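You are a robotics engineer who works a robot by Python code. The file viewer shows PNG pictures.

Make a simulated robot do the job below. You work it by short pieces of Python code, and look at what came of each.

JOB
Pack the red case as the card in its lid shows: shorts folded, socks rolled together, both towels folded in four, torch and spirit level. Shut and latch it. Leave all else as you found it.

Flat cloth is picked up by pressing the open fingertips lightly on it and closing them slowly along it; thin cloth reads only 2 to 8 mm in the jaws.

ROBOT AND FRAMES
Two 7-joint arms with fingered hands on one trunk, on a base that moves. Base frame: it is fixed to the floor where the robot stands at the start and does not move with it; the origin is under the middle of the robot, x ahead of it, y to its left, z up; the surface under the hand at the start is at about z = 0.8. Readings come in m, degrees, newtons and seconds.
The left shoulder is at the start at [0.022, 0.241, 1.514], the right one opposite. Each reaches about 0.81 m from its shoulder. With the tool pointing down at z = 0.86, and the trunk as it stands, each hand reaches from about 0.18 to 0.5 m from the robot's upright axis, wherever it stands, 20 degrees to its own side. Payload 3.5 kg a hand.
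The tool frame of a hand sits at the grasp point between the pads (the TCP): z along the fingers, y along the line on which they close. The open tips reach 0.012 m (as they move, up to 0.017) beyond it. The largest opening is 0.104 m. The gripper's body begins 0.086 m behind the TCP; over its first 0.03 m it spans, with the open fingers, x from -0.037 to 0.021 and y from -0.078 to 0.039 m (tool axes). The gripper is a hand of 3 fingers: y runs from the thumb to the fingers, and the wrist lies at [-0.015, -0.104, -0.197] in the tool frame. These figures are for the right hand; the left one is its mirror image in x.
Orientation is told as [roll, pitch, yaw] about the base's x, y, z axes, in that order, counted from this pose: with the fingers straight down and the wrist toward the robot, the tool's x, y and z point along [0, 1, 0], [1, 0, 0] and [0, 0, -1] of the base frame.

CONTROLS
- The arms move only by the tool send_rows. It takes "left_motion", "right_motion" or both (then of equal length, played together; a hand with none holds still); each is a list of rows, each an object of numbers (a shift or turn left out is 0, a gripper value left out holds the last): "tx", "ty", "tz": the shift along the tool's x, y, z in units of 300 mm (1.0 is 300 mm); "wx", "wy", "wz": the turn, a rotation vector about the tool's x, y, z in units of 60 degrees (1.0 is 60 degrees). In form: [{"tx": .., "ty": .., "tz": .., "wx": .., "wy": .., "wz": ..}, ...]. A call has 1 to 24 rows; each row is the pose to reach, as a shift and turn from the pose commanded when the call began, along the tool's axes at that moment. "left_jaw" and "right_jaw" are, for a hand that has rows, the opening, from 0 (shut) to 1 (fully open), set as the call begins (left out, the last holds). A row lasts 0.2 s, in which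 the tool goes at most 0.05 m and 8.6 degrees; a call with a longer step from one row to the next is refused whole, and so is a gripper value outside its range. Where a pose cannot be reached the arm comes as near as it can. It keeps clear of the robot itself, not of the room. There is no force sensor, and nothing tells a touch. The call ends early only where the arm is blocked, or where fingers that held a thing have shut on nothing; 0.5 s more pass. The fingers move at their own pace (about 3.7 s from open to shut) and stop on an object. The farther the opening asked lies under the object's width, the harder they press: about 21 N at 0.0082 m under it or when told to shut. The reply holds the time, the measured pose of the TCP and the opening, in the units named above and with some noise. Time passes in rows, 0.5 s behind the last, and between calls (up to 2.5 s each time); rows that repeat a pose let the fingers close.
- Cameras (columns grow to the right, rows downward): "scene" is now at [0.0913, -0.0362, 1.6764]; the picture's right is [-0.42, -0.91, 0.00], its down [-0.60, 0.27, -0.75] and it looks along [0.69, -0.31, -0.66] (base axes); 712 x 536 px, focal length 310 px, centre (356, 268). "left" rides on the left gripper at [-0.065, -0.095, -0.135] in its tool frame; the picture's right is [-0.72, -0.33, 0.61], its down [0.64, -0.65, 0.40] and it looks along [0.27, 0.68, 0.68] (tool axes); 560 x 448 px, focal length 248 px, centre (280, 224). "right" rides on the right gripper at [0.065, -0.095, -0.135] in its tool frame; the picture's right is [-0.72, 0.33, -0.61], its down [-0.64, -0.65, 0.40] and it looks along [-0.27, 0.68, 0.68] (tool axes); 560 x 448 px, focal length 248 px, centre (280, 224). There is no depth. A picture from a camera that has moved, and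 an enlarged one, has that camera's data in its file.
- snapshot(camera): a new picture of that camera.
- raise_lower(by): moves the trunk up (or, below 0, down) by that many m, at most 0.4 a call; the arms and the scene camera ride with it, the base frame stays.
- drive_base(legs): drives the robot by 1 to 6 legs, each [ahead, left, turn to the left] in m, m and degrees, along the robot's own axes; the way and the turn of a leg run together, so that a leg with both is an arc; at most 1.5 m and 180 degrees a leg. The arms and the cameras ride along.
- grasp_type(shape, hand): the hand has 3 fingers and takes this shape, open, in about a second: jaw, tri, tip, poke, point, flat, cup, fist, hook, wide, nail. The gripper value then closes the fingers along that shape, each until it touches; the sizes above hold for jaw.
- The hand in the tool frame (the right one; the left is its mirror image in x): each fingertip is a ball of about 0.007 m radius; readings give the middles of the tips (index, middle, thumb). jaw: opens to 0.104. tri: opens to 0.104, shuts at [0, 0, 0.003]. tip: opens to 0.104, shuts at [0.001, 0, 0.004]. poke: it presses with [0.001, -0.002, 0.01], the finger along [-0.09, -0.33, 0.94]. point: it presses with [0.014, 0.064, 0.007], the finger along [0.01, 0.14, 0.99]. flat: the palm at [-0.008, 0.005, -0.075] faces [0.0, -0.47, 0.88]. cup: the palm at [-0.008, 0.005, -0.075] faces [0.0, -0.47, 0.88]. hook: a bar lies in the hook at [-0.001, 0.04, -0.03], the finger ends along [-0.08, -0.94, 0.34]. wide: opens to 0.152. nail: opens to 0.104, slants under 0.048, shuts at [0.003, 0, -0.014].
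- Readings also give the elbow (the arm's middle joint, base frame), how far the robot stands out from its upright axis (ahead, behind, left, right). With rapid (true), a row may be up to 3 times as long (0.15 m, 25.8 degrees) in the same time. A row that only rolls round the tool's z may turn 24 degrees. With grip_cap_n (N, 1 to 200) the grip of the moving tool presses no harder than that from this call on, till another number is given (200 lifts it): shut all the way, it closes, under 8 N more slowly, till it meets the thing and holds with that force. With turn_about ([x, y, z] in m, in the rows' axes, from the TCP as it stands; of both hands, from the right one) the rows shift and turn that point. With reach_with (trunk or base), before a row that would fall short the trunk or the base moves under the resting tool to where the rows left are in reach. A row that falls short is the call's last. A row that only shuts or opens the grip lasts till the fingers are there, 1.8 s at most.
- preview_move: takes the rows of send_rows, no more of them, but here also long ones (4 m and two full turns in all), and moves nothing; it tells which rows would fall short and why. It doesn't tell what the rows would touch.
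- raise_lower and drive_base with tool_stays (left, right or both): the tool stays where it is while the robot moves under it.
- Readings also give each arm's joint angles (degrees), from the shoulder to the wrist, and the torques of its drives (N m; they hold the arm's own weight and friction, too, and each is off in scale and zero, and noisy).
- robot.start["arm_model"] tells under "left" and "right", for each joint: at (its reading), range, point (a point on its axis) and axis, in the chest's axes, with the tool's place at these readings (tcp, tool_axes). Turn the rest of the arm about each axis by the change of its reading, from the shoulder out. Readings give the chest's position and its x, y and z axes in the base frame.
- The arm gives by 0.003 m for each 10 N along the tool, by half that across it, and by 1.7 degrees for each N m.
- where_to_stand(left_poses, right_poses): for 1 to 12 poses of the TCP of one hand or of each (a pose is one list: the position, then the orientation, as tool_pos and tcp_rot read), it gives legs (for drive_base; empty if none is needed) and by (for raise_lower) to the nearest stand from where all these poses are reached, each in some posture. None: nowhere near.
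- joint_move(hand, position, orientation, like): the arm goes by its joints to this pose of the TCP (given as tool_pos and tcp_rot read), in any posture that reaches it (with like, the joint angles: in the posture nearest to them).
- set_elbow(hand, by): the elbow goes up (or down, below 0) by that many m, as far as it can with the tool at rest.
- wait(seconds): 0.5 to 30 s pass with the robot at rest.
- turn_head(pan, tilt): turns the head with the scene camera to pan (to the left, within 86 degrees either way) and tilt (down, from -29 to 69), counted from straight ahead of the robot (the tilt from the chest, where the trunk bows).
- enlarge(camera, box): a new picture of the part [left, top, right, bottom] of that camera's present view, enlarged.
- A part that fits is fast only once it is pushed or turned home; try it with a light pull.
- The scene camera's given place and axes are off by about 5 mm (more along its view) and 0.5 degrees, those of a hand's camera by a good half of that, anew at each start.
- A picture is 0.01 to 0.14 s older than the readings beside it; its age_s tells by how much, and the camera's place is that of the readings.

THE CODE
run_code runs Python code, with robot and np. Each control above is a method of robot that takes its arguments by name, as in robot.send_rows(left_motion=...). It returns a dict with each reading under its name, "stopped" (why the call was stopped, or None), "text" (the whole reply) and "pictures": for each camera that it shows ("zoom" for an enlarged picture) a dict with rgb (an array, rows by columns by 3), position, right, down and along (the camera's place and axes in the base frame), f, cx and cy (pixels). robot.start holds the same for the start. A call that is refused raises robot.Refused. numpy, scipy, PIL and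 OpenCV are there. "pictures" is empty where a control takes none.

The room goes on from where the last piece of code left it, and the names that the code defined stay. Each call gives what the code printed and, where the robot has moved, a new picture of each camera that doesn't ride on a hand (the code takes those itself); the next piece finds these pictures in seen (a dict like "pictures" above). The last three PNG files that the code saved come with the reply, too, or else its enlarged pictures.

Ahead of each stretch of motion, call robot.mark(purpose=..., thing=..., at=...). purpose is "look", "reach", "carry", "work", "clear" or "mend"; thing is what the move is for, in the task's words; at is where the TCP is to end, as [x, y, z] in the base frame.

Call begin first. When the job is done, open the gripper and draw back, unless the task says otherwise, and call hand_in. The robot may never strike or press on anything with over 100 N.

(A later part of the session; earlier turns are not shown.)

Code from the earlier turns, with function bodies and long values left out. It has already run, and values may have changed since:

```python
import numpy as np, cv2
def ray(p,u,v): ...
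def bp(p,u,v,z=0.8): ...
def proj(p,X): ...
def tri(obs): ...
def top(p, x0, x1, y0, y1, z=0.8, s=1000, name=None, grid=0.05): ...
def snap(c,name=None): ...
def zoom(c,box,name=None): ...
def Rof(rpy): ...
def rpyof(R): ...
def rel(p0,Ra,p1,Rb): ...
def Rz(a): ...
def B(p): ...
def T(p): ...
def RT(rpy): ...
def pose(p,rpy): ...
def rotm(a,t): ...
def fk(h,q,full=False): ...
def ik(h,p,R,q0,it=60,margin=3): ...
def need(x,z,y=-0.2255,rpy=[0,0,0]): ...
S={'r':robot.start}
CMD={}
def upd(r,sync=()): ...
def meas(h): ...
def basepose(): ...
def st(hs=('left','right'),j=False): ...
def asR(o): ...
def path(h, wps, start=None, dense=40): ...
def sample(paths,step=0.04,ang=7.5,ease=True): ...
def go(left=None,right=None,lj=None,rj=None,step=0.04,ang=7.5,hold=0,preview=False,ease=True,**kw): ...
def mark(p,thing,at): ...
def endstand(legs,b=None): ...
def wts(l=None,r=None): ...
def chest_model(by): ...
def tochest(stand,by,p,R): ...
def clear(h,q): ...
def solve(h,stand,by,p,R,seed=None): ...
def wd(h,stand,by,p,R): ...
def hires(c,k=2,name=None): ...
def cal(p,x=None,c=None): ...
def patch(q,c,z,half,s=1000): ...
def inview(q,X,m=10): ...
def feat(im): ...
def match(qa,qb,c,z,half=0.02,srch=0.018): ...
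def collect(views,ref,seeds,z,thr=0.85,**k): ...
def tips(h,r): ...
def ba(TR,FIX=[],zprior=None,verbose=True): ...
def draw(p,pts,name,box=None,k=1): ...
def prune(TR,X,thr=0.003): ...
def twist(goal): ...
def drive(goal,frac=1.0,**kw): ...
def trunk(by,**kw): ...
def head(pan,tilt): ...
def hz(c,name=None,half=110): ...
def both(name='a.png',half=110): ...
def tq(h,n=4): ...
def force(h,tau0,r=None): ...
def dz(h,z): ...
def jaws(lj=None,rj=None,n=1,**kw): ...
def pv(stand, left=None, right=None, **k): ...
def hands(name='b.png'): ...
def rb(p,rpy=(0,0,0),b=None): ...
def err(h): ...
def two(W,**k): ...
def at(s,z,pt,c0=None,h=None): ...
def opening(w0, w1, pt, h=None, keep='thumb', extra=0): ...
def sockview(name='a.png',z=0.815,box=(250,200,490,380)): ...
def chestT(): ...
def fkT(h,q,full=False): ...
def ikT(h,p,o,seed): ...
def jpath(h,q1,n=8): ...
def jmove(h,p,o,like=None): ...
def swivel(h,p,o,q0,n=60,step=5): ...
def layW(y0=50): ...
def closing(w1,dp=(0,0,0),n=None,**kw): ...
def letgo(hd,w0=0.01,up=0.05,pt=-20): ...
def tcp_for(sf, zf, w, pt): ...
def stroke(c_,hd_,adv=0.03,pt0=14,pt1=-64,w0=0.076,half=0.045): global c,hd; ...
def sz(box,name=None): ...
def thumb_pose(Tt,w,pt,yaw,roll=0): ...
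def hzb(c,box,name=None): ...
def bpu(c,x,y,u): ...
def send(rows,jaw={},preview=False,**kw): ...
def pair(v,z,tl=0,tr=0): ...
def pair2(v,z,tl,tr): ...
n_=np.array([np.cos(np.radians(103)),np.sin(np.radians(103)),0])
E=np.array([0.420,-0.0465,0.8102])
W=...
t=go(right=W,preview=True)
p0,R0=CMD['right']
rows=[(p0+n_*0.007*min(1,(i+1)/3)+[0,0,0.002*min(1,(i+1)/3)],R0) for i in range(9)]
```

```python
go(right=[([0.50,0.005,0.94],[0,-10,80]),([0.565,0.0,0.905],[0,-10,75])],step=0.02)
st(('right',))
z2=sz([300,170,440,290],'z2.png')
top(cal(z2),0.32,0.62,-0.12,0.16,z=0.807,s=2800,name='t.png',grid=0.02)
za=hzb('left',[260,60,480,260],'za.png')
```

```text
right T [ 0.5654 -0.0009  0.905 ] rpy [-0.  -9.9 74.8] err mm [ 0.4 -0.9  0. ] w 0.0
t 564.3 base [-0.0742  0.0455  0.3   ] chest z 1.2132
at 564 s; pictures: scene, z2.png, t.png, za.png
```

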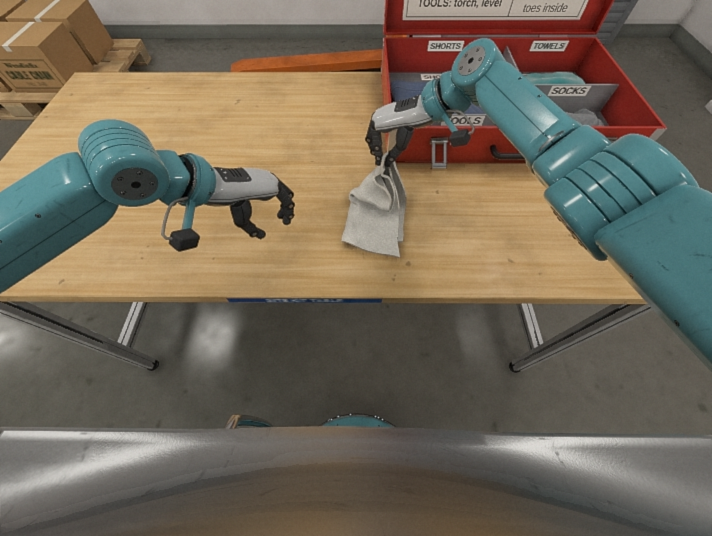

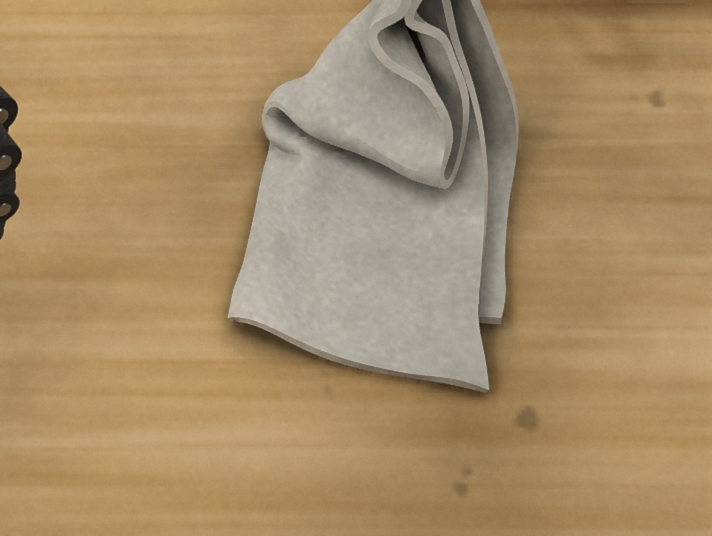

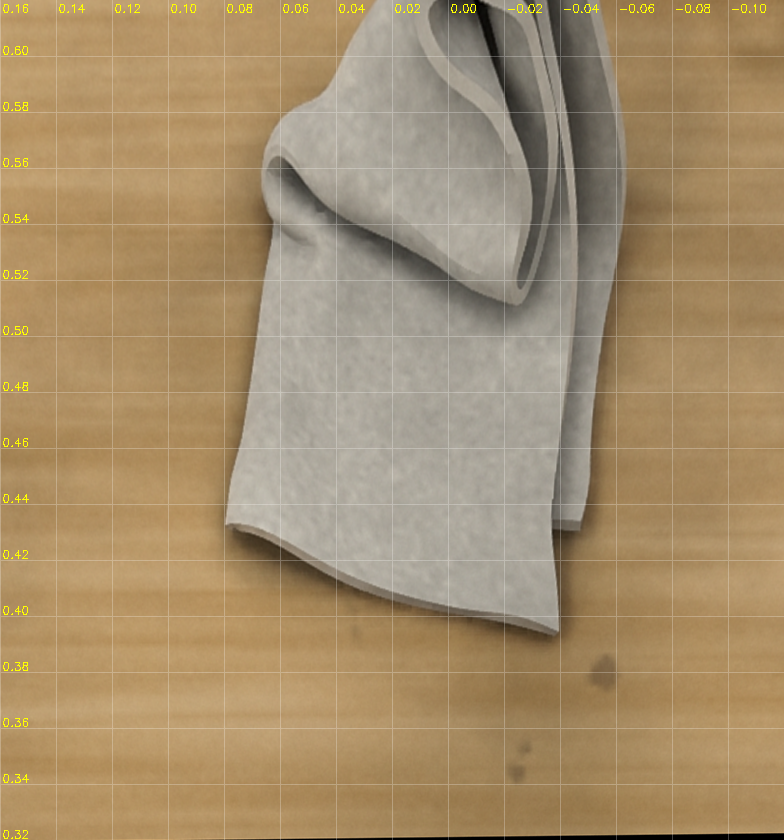

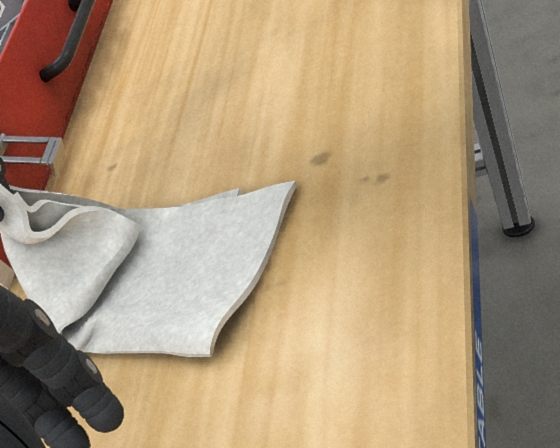

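```python
PL=np.array([0.4162,-0.008]); o=[0,-1,-98]
L=[([0.405,0.07,0.885],[0,-2,-85]),([*PL,0.85],o),([*PL,0.825],o)]
t=go(left=L,preview=True); print(t)
if go(left=L,lj=0.037,step=0.03):
    go(left=dz('left',0.8112),step=0.005)
st(('left',))
zb=hz('left','zb.png',half=100)
```

```text
every row is in reach
left T [ 0.4164 -0.0083  0.8144] rpy [  0.2  -1.3 -98.2] err mm [ 0.2 -0.3  3.2] w 0.0365
t 567.9 base [-0.0742  0.0455  0.3   ] chest z 1.2134
at 568 s; pictures: scene, zb.png
```

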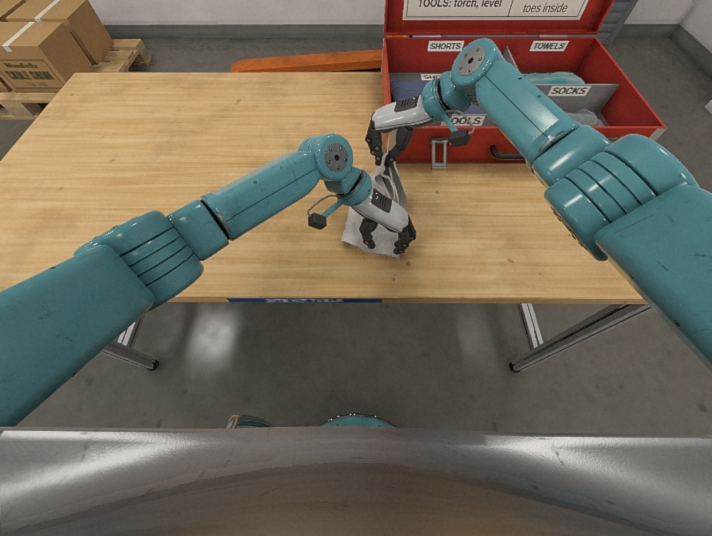

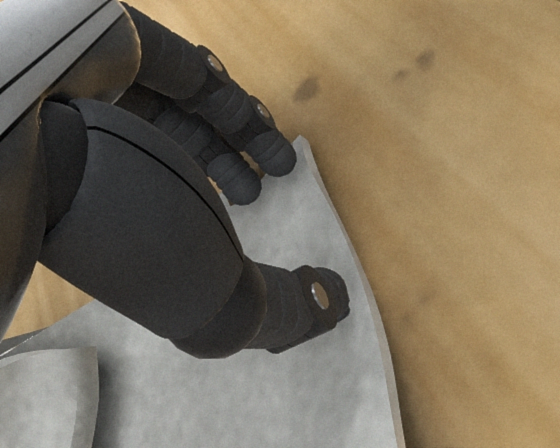

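```python
pl,Rl=CMD['left']; pr_,Rr_=CMD['right']
rows={'left':[(pl+[0,0,0.0004],Rl)]*10,'right':[(pr_+np.array([0.03,0.01,-0.035])*min(1,(i+1)/5),Rr_) for i in range(10)]}
send(rows,{'left':0},grip_cap_n=18)
zb=hz('left','zb.png',half=100)
jaws(rj=0.036,n=5)
W=[([0.59,-0.01,0.925],[0,-10,75]),([0.52,-0.14,0.93],[0,-5,80])]
L=[([0.417,-0.005,0.85],[0,0,-95]),([0.42,0.02,0.90],[0,0,-90])]
go(left=L,right=W,step=0.02)
st()
z2=sz([290,150,450,290],'z2.png')
za=hz('left','za.png',half=170)
```

```text
!! None [('right hand out of reach, approached as far as the arm can', 'row 2 (row 2: the arm is stretched; short by 0.006 m and 0.0 degrees)')]
!! None [('right hand out of reach, approached as far as the arm can', 'row 2 (row 2: the arm is stretched; short by 0.019 m and 0.0 degrees)')]
left T [ 0.4165 -0.0057  0.8397] rpy [ -0.3  -0.3 -95.5] err mm [0. 0. 0.] w 0.0
right T [ 0.5756 -0.0013  0.9037] rpy [-0.1 -9.9 74.8] err mm [0. 0. 0.] w 0.0365
t 571.7 base [-0.0741  0.0455  0.3   ] chest z 1.2129
at 572 s; pictures: scene, zb.png, z2.png, za.png
```

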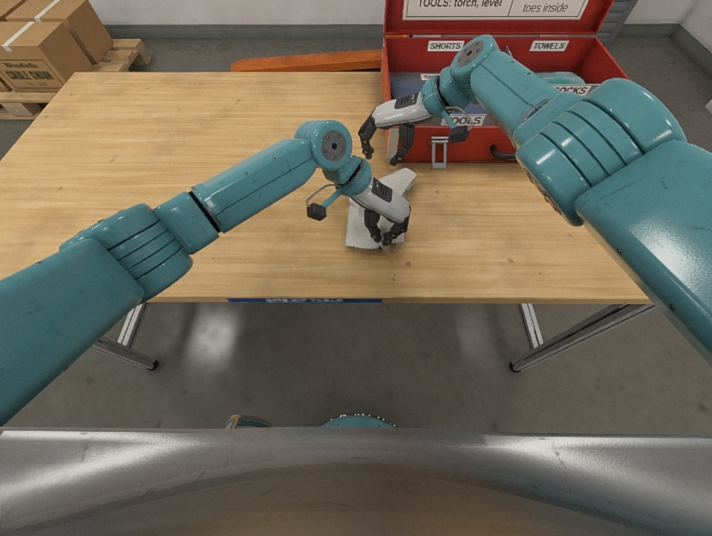

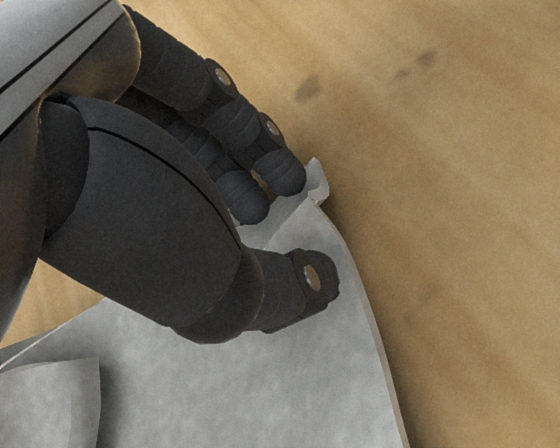

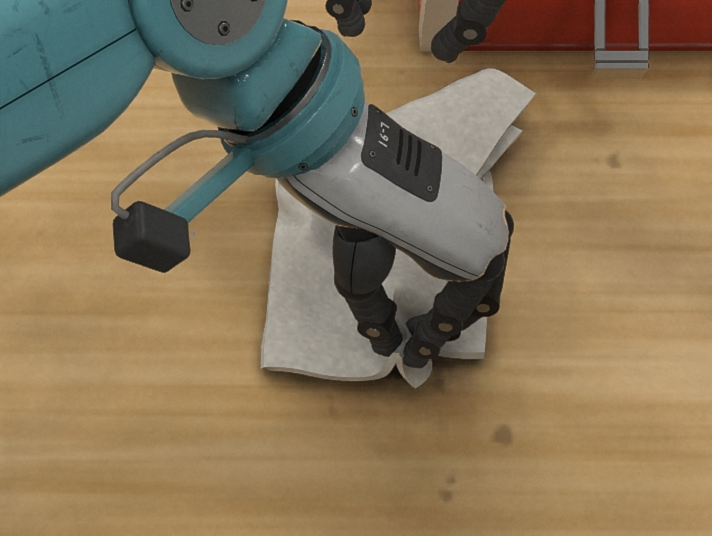

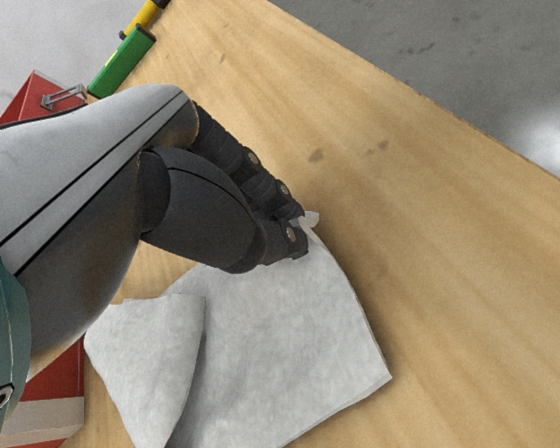

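```python
W=[([0.55,-0.06,0.925],[0,-8,78]),([0.50,-0.12,0.915],[0,-5,85]),([0.47,-0.11,0.89],[0,-3,90])]
L=[([0.42,0.02,0.872],[0,0,-92]),([0.425,0.08,0.898],[0,0,-90]),([0.43,0.15,0.875],[0,-10,-90])]
t=go(left=L,right=W,preview=True); print(t)
go(left=L,right=W,step=0.02)
st()
z2=sz([280,150,450,290],'z2.png')
top(cal(z2),0.36,0.66,-0.12,0.2,z=0.806,s=2600,name='t.png',grid=0.02)
zb=hz('right','zb.png',half=170)
```

```text
every row is in reach
left T [0.4296 0.15   0.8754] rpy [  0.3  -9.9 -90.1] err mm [-0.4 -0.   0.4] w 0.0
right T [ 0.4699 -0.1098  0.8898] rpy [-0.1 -3.1 90.2] err mm [-0.1  0.2 -0.2] w 0.0363
t 574.8 base [-0.0742  0.0455  0.3   ] chest z 1.2128
at 575 s; pictures: scene, z2.png, t.png, zb.png
```

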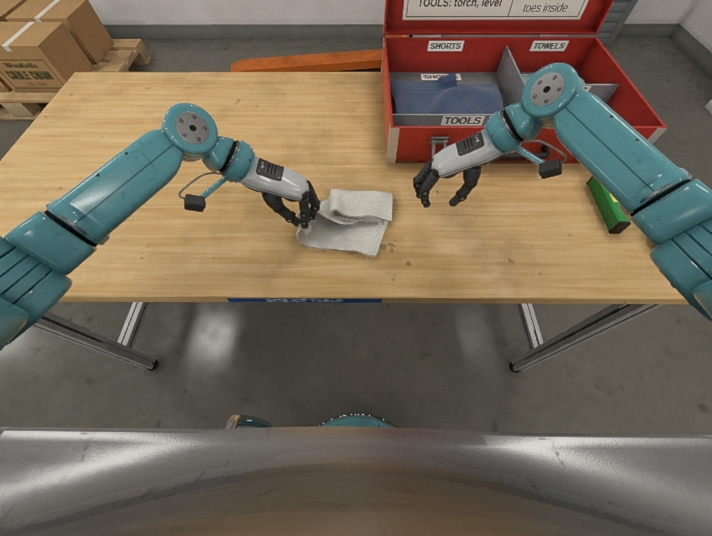

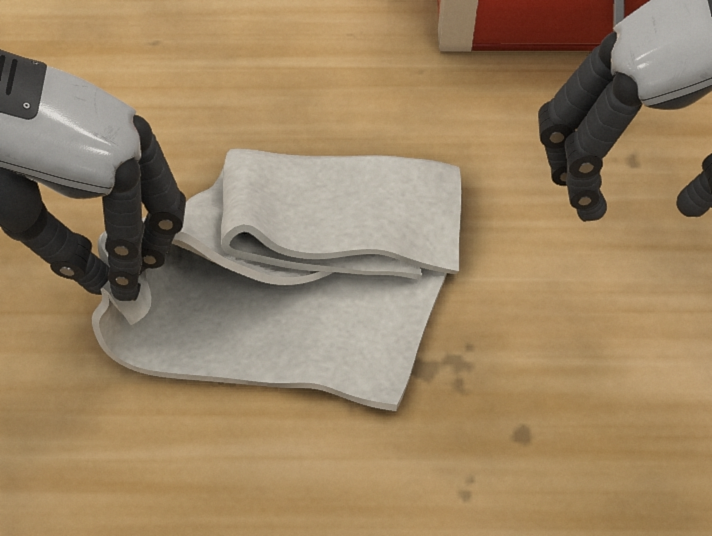

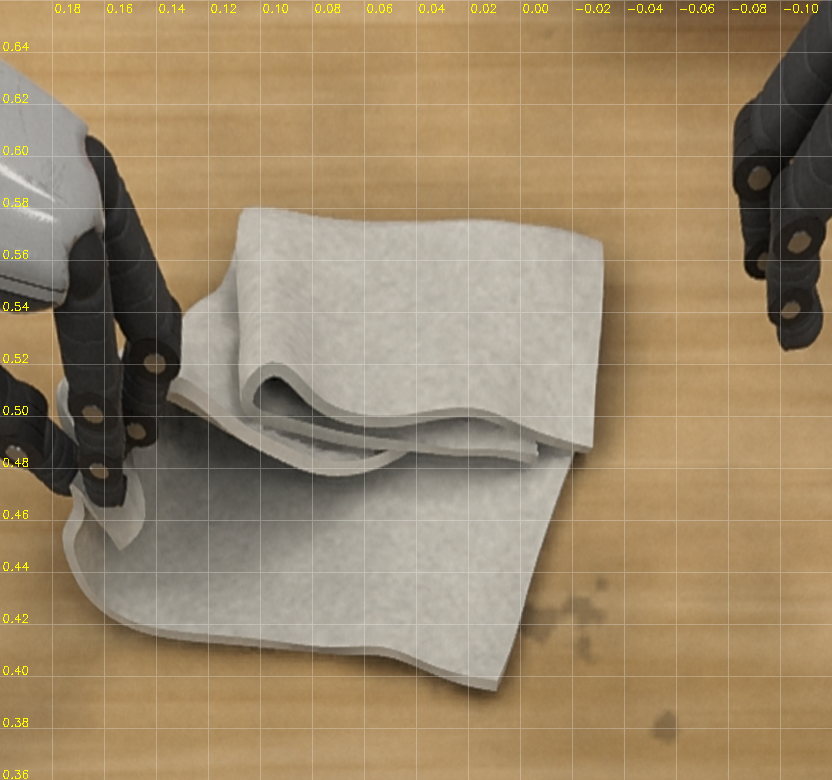

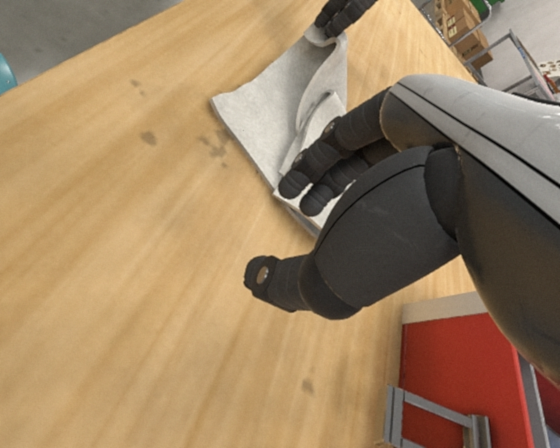

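```python
PR=np.array([0.4223,0.0334]); o=[0,-1,73]
L=[([0.43,0.155,0.875],[0,-22,-90]),([0.43,0.16,0.875],[0,-30,-90]),([0.43,0.16,0.875],[0,-30,-90])]
W=[([0.44,-0.02,0.875],[0,-2,80]),([*PR,0.85],o),([*PR,0.826],o)]
t=go(left=L,right=W,preview=True); print(t)
go(left=L,right=W,step=0.025)
z2=sz([280,170,430,290],'z2.png')
zb=hz('right','zb.png',half=110)
st()
```

```text
every row is in reach
left T [0.4301 0.1602 0.8741] rpy [  0.2 -29.7 -90.1] err mm [ 0.1  0.2 -0.9] w 0.0
right T [0.4216 0.0333 0.8258] rpy [ 0.  -1.  73.1] err mm [-0.7 -0.1 -0.2] w 0.0363
t 578.0 base [-0.0742  0.0455  0.3   ] chest z 1.2123
at 578 s; pictures: scene, z2.png, zb.png
```

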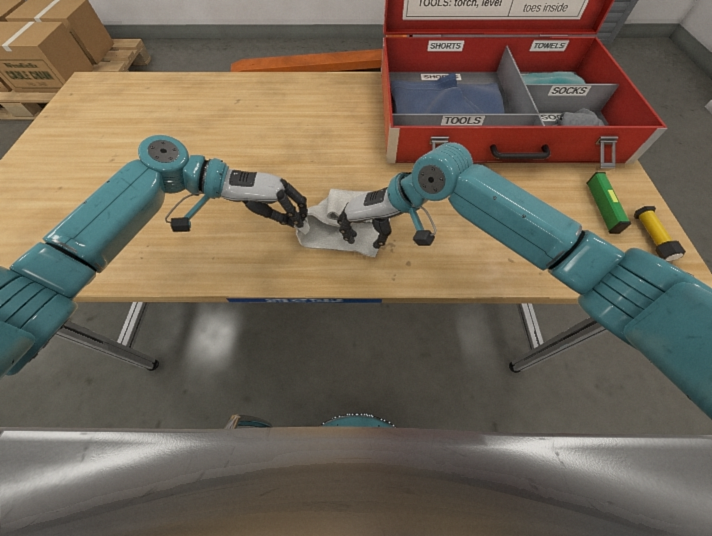

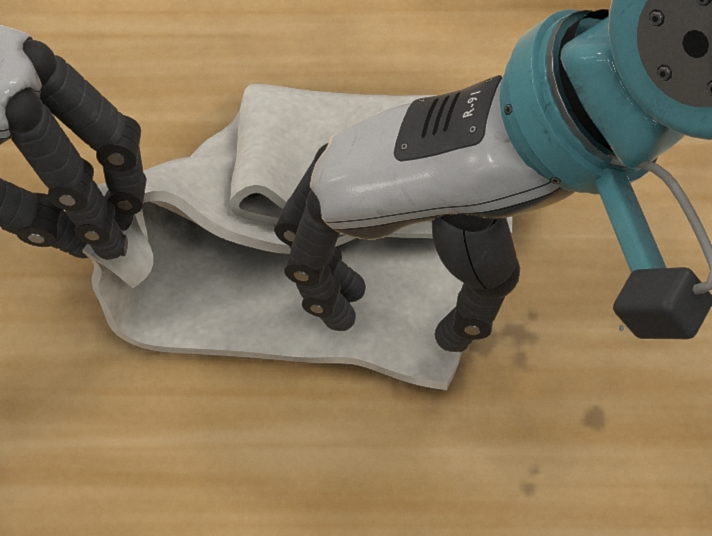

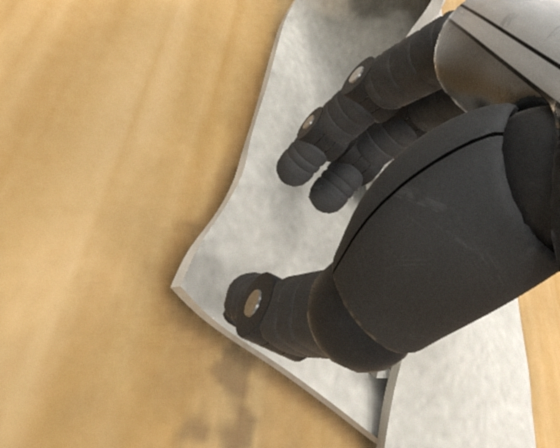

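```python
go(right=dz('right',0.8112),step=0.005)
p0,R0=CMD['right']; st(('right',))
send({'right':[(p0+[0,0,0.0004],R0)]*10},{'right':0},grip_cap_n=18)
zb=hz('right','zb.png',half=110)
L=[([0.435,0.175,0.90],[0,-30,-85]),([0.46,0.195,0.98],[0,-32,-70]),([0.50,0.20,1.10],[0,-38,-55])]
W=[([0.425,0.025,0.865],[0,-10,72]),([0.46,0.01,0.98],[0,-28,65]),([0.50,0.01,1.10],[0,-38,55])]
t=go(left=L,right=W,preview=True); print(t)
go(left=L,right=W,step=0.025)
st(j=True)
z2=sz([250,40,470,260],'z2.png')
a,b=hands('a.png')
```

```text
right T [0.422  0.0342 0.8143] rpy [-0.1 -1.2 73. ] err mm [-0.3  0.8  3.1] w 0.0365
t 579.0 base [-0.0742  0.0455  0.3   ] chest z 1.2124
every row is in reach
left T [0.4978 0.197  1.1006] rpy [ -0.1 -38.5 -55.2] err mm [-2.2 -3.   0.6] w 0.0
   q [55.6, 47.6, -34.7, 100.5, 95.8, -44.2, -28.2] tq [10.78, 7.96, 6.75, 0.56, -0.51, 0.76, -0.09] elbow [0.1652 0.4968 1.085 ]
right T [0.4987 0.0119 1.1001] rpy [  0.1 -38.2  55.4] err mm [-1.3  1.9  0.1] w 0.0
   q [57.2, 29.1, -37.0, 102.6, 68.1, -48.0, -9.2] tq [15.82, 5.07, 8.54, 2.37, -0.39, 0.42, -0.1] elbow [ 0.2131 -0.327   1.054 ]
t 586.8 base [-0.0742  0.0455  0.3   ] chest z 1.2126
at 587 s; pictures: scene, zb.png, z2.png, a.png
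```

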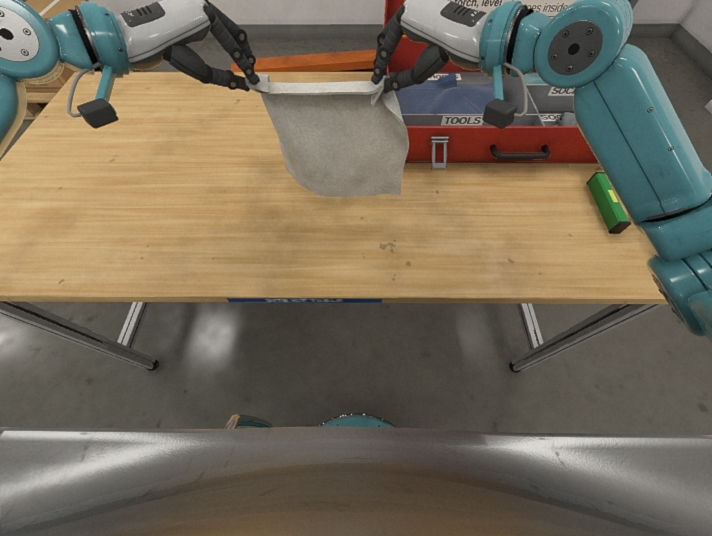

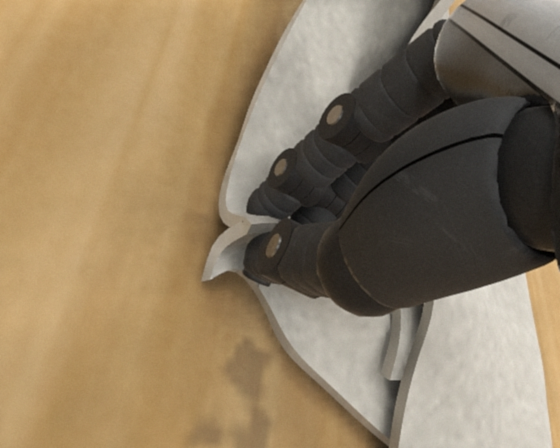

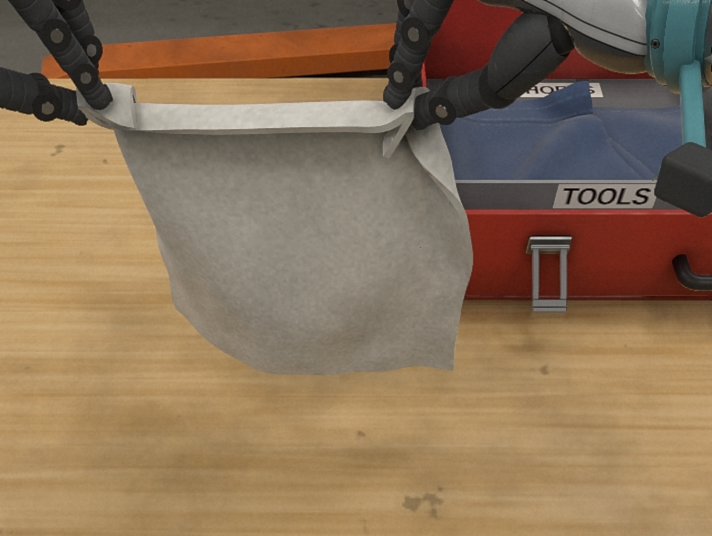

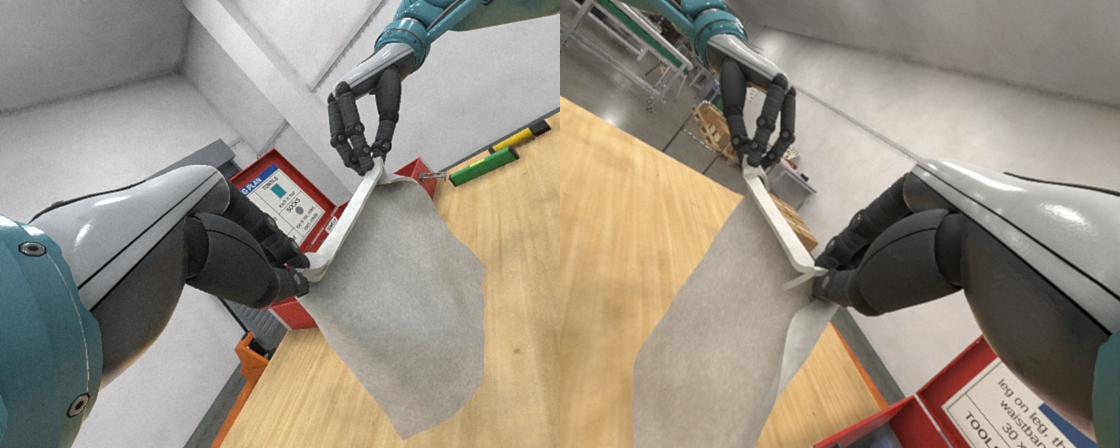

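```python
go(left=[([0.52,0.139,1.09],[0,-36,-52])],right=[([0.52,-0.043,1.09],[0,-36,52])],step=0.02)
drive((0.07,0.18,0))
prof=[(0.72,1.082,-36,48),(0.76,1.06,-36,45),(0.74,1.044,-35,46),(0.685,1.018,-32,50),(0.61,0.955,-28,58),(0.54,0.88,-22,68),(0.50,0.838,-18,75),(0.485,0.826,-16,78)]
vc=0.18
L=[([u,vc+0.0915,z],[0,pt,-y]) for u,z,pt,y in prof]; R_=[([u,vc-0.0915,z],[0,pt,y]) for u,z,pt,y in prof]
t=go(left=L,right=R_,preview=True); print(t)
z2=sz([250,40,470,260],'z2.png')
```

```text
left T [0.6646 0.2647 1.0911] rpy [  0.1 -36.3 -52.5] err mm [0. 0. 0.] w 0.0
right T [0.6637 0.085  1.0907] rpy [  0.3 -36.3  51.6] err mm [0. 0. 0.] w 0.0
t 593.0 base [ 0.0704  0.1739 -0.3   ] chest z 1.2126
every row is in reach
at 593 s; pictures: scene, z2.png
```

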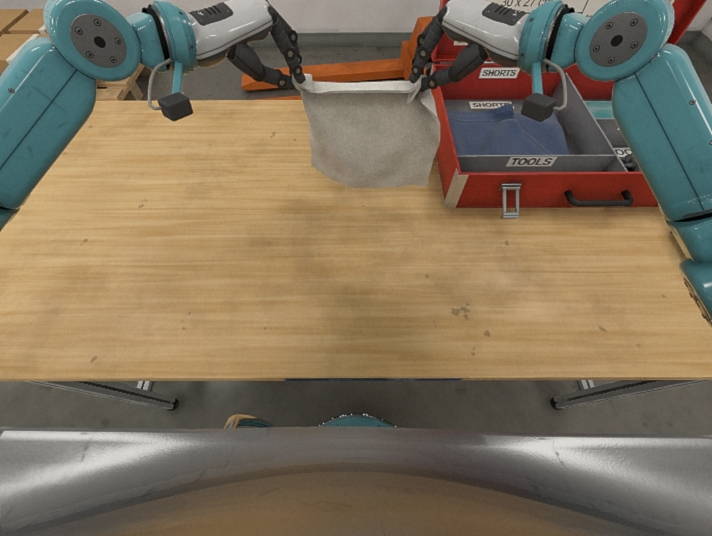

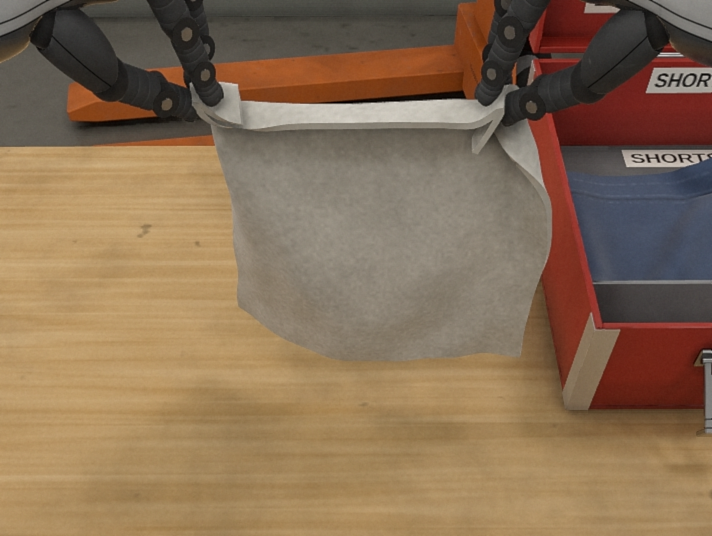

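```python
go(left=L,right=R_,step=0.025)
st(j=True)
z2=sz([250,160,470,330],'z2.png')
a,b=both('a.png',half=130)
```

```text
left T [0.486  0.2689 0.828 ] rpy [ -0.2 -16.7 -77.9] err mm [ 1.  -2.6  2. ] w 0.0
   q [37.9, 46.1, -56.1, 104.6, 87.2, -42.5, -47.3] tq [8.72, 7.16, 4.73, 1.09, -0.38, -0.24, -0.08] elbow [0.2676 0.6165 1.024 ]
right T [0.4857 0.091  0.8278] rpy [  0.  -16.4  77.8] err mm [0.7 2.5 1.8] w 0.0
   q [32.5, 40.6, -47.6, 104.4, 81.1, -49.3, -46.4] tq [10.91, 8.78, 6.45, 3.0, -0.16, -0.29, -0.08] elbow [ 0.2535 -0.2454  0.999 ]
t 599.9 base [ 0.0707  0.1742 -0.3   ] chest z 1.2124
at 600 s; pictures: scene, z2.png, a.png
```

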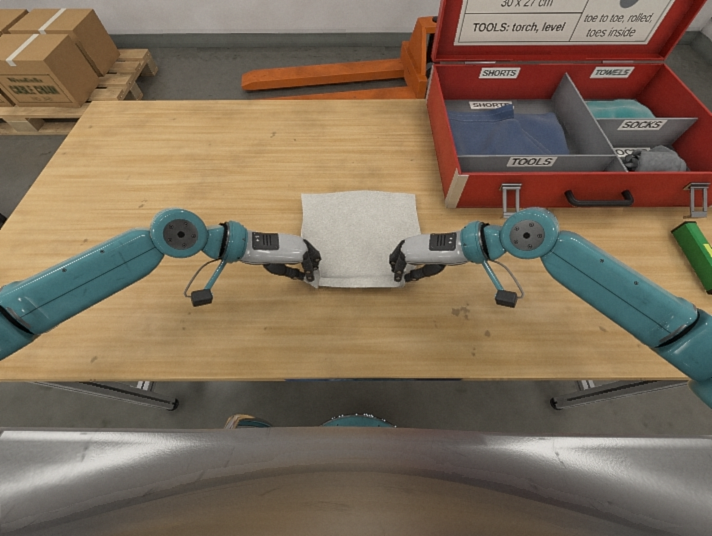

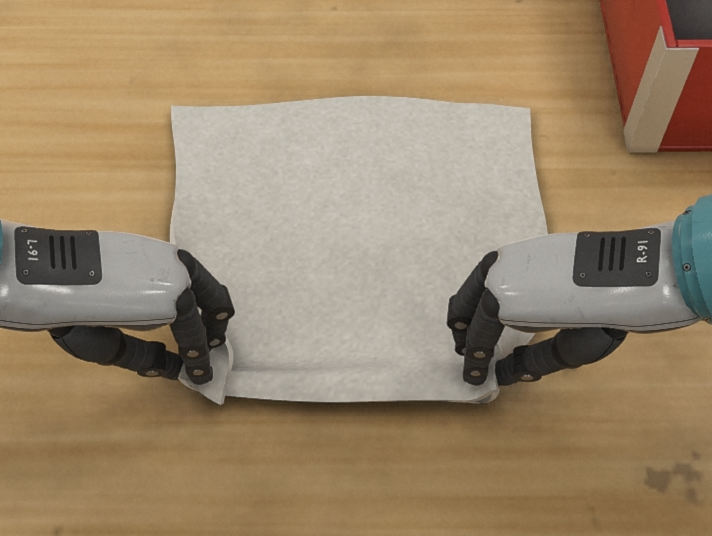

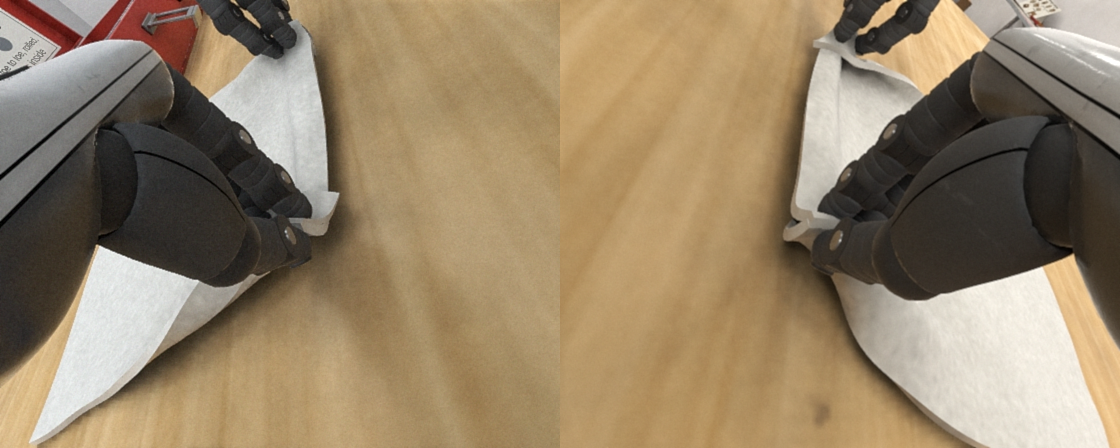

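```python
rows={}
for h,sg in(('left',1),('right',-1)):
    p0,R0=CMD[h]; rows[h]=[(p0+np.array([0,sg*0.016,0.001])*(i+1)/6,R0) for i in range(6)]
send(rows,{'left':0.04,'right':0.04})
za,zb=both('a.png',half=130)
L=[([0.485,0.325,0.829],[0,-16,-78]),([0.50,0.345,0.87],[0,-12,-60]),([0.54,0.33,0.90],[0,-6,-30])]
R_=[([0.485,0.055,0.85],[0,-16,78]),([0.50,0.03,0.88],[0,-12,60]),([0.54,0.035,0.905],[0,-6,30])]
go(left=L,right=R_,step=0.025)
st()
z2=sz([250,160,470,330],'z2.png')
top(cal(z2),0.43,0.77,0.0,0.36,z=0.805,s=2500,name='t.png',grid=0.05)
```

```text
left T [0.5399 0.3307 0.9001] rpy [  0.2  -6.3 -30. ] err mm [-0.1  0.7  0.1] w 0.0397
right T [0.5393 0.0363 0.9041] rpy [ 0.1 -6.2 30.1] err mm [-0.7  1.3 -0.9] w 0.0405
t 604.8 base [ 0.0707  0.1742 -0.3   ] chest z 1.2127
at 605 s; pictures: scene, a.png, z2.png, t.png
```

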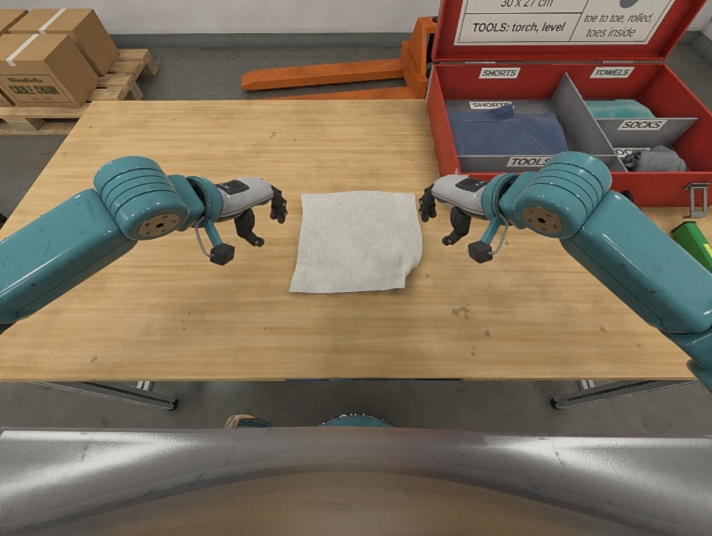

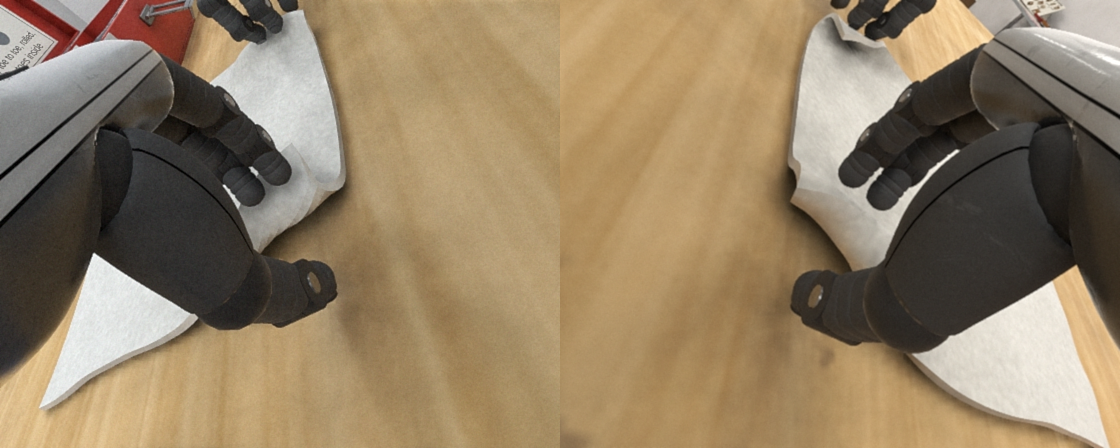

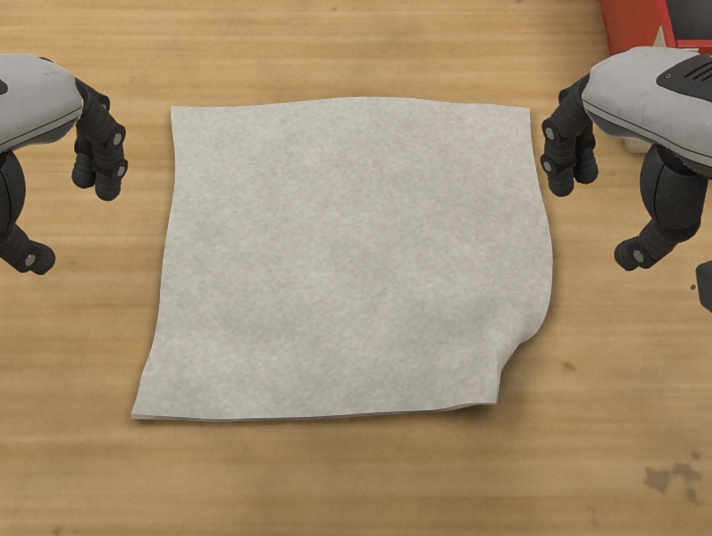

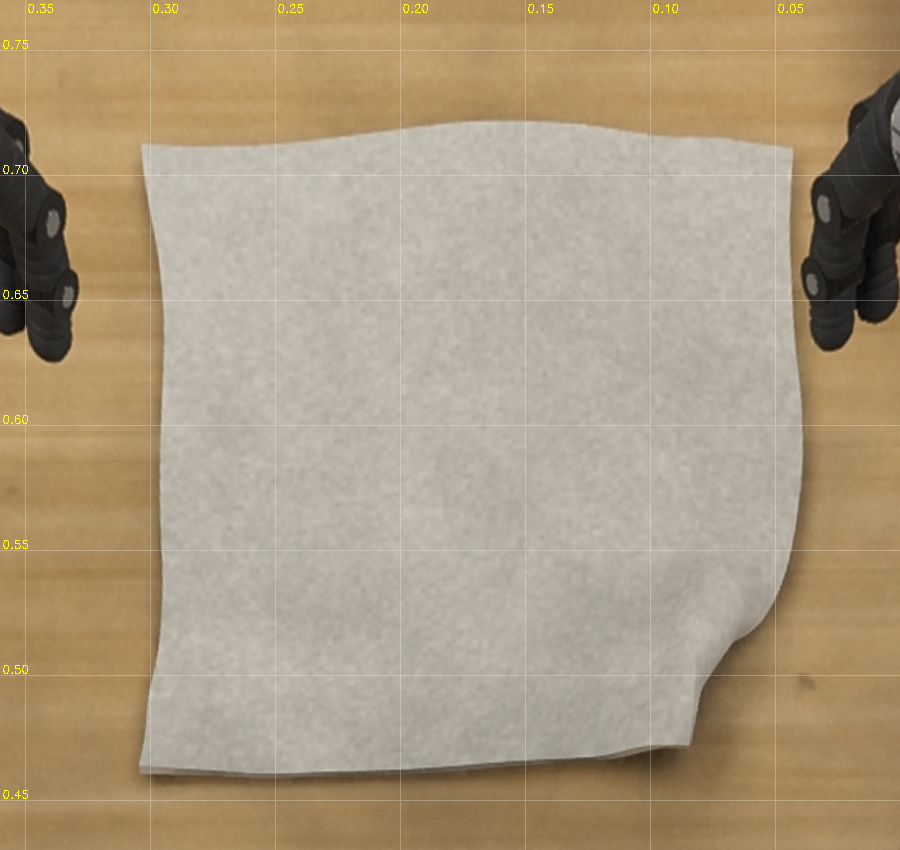

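```python
PL=np.array([0.590,0.264]); PR=np.array([0.592,0.074])
mark('work','white towel',[0.59,0.17,0.813])
L=[([0.575,0.29,0.875],[0,-2,-10]),([*PL,0.845],[0,0,0]),([*PL,0.822],[0,0,0])]
R_=[([0.575,0.06,0.875],[0,-2,10]),([*PR,0.845],[0,0,0]),([*PR,0.822],[0,0,0])]
if go(left=L,right=R_,step=0.03):
    go(left=dz('left',0.8112),right=dz('right',0.8112),step=0.005)
    st()
    rows={h:[(CMD[h][0]+[0,0,0.0006],CMD[h][1])]*9 for h in('left','right')}
    send(rows,{'left':0,'right':0},grip_cap_n=16)
st()
a,b=both('a.png',half=130)
z2=sz([250,160,470,330],'z2.png')
```

```text
left T [0.5901 0.2648 0.8143] rpy [-0.2 -0.4 -0. ] err mm [0.1 0.8 3.1] w 0.0397
right T [0.5919 0.0749 0.8141] rpy [ 0.1 -0.1 -0. ] err mm [-0.1  0.9  2.9] w 0.0403
t 608.3 base [ 0.0707  0.1742 -0.3   ] chest z 1.213
left T [0.5898 0.2645 0.8149] rpy [-0.2 -0.2 -0.1] err mm [-0.2  0.5  3.1] w 0.0
right T [0.5913 0.0764 0.8146] rpy [0.2 0.  0.1] err mm [-0.7  2.4  2.8] w 0.0
t 612.2 base [ 0.0707  0.1742 -0.3   ] chest z 1.2128
at 612 s; pictures: scene, a.png, z2.png
```

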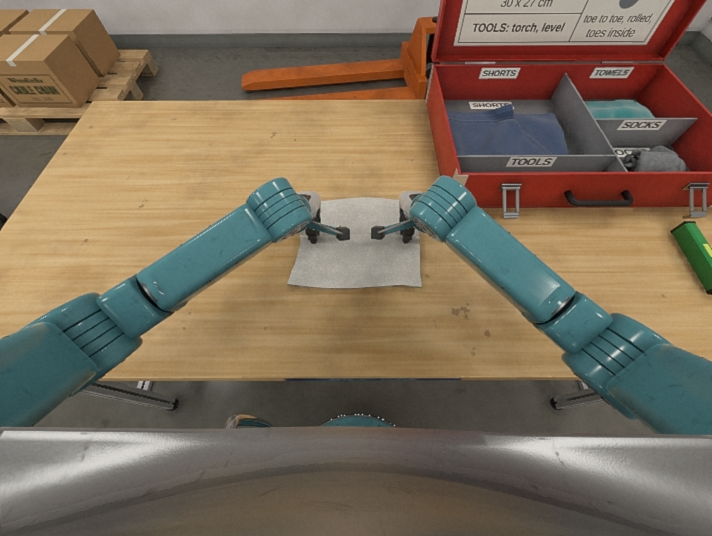

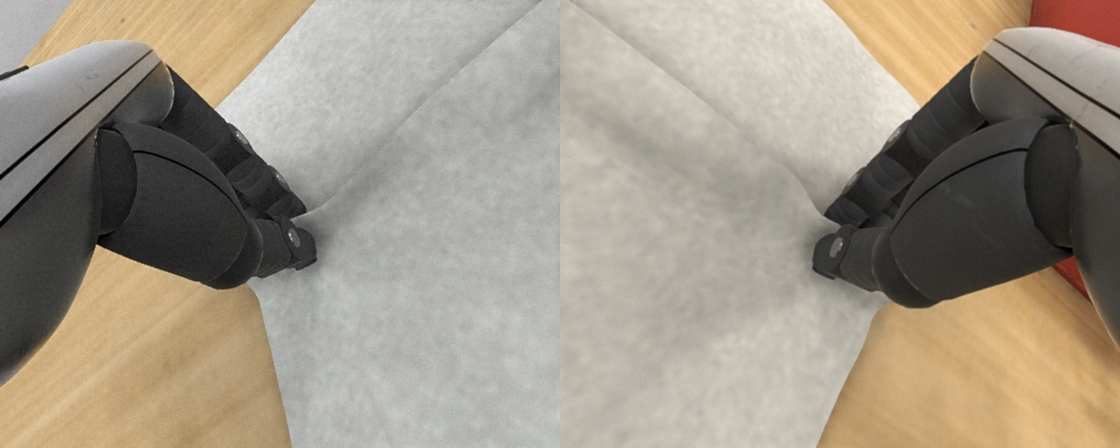

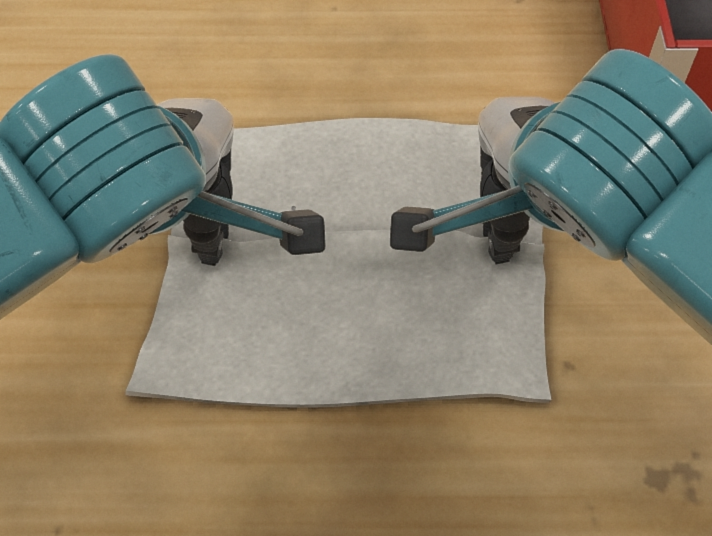

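```python
prof=[(0.591,0.90,0),(0.605,0.945,0),(0.64,0.953,-2),(0.66,0.945,-5),(0.64,0.933,-8),(0.595,0.918,-13),(0.55,0.885,-23),(0.515,0.848,-33),(0.495,0.827,-38)]
L=[([u-0.001,0.2645,z],[0,pt,0]) for u,z,pt in prof]; R_=[([u+0.001,0.0738,z],[0,pt,0]) for u,z,pt in prof]
t=go(left=L,right=R_,preview=True); print(t)
go(left=L,right=R_,step=0.02)
st()
a,b=both('a.png',half=170)
z2=sz([260,180,450,320],'z2.png')
```

```text
every row is in reach
left T [0.4937 0.2653 0.8272] rpy [  0.2 -37.8  -0.2] err mm [-0.3  0.8  0.2] w 0.0
right T [0.4954 0.0751 0.8268] rpy [  0.1 -37.9  -0. ] err mm [-0.6  1.3 -0.2] w 0.0
t 617.0 base [ 0.0707  0.1742 -0.3   ] chest z 1.2122
at 617 s; pictures: scene, a.png, z2.png
```

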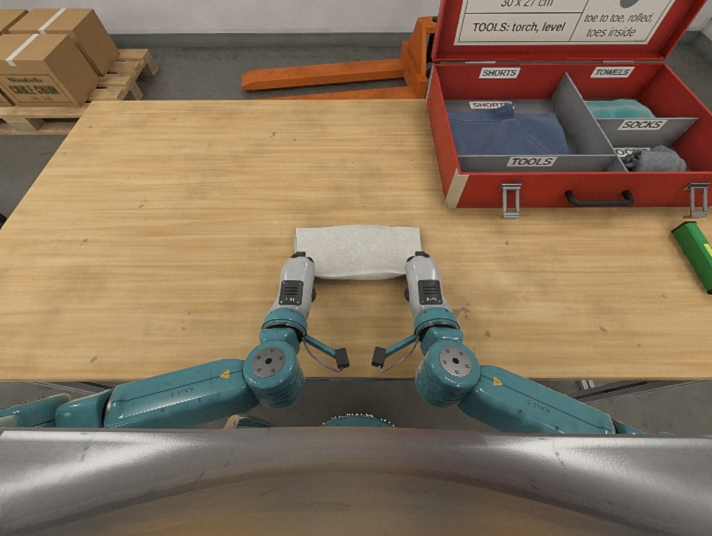

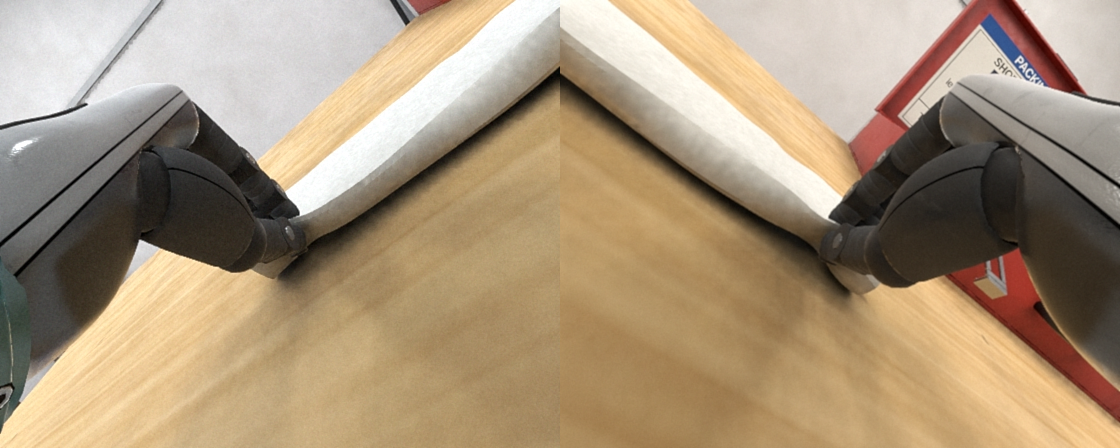

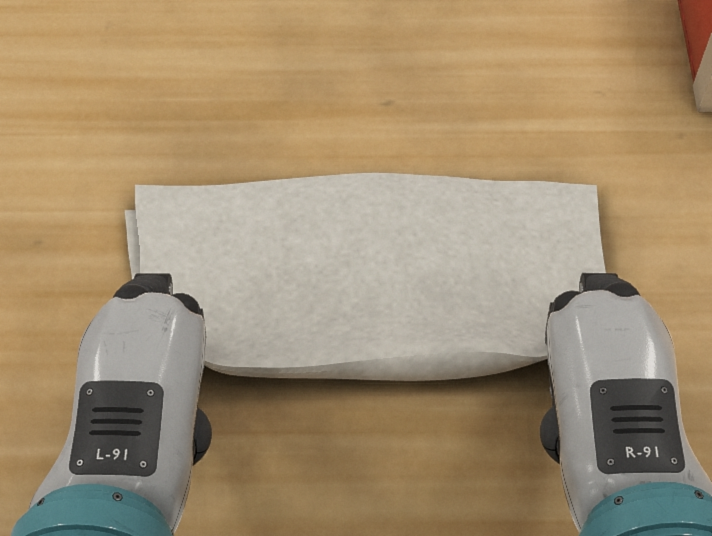

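```python
rows={h:[(CMD[h][0]+np.array([-0.001*i,0,0.0007*i]),CMD[h][1]) for i in range(1,6)] for h in('left','right')}
send(rows,{'left':0.03,'right':0.03})
L=[([0.462,0.2645,0.84],[0,-33,0]),([0.475,0.285,0.875],[0,-15,-10]),([0.53,0.32,0.895],[0,-6,-40])]
R_=[([0.462,0.074,0.84],[0,-33,0]),([0.475,0.055,0.875],[0,-15,10]),([0.50,0.025,0.895],[0,-6,40])]
t=go(left=L,right=R_,preview=True); print(t)
go(left=L,right=R_,step=0.028)
st(j=True)
z2=sz([260,180,450,320],'z2.png')
top(cal(z2),0.44,0.66,0.0,0.34,z=0.808,s=2700,name='t.png',grid=0.02)
a,b=hands('b.png')
```

```text
every row is in reach
left T [0.5298 0.3205 0.8952] rpy [ -0.1  -6.  -40. ] err mm [-0.2  0.5  0.2] w 0.0319
   q [50.7, 53.4, -61.7, 121.4, 45.1, -54.0, 25.7] tq [8.49, 3.47, 5.05, 2.89, -0.2, 0.53, 0.06] elbow [0.2852 0.6425 1.075 ]
right T [0.4994 0.0256 0.8944] rpy [-0.  -6.1 39.9] err mm [-0.6  0.6 -0.6] w 0.0307
   q [40.0, 53.7, -52.2, 127.4, 42.3, -58.0, 23.9] tq [9.66, 5.5, 6.64, 4.15, -0.11, 0.44, 0.08] elbow [ 0.2535 -0.2945  1.054 ]
t 620.8 base [ 0.0707  0.1742 -0.3   ] chest z 1.2124
at 621 s; pictures: scene, z2.png, t.png, b.png
```

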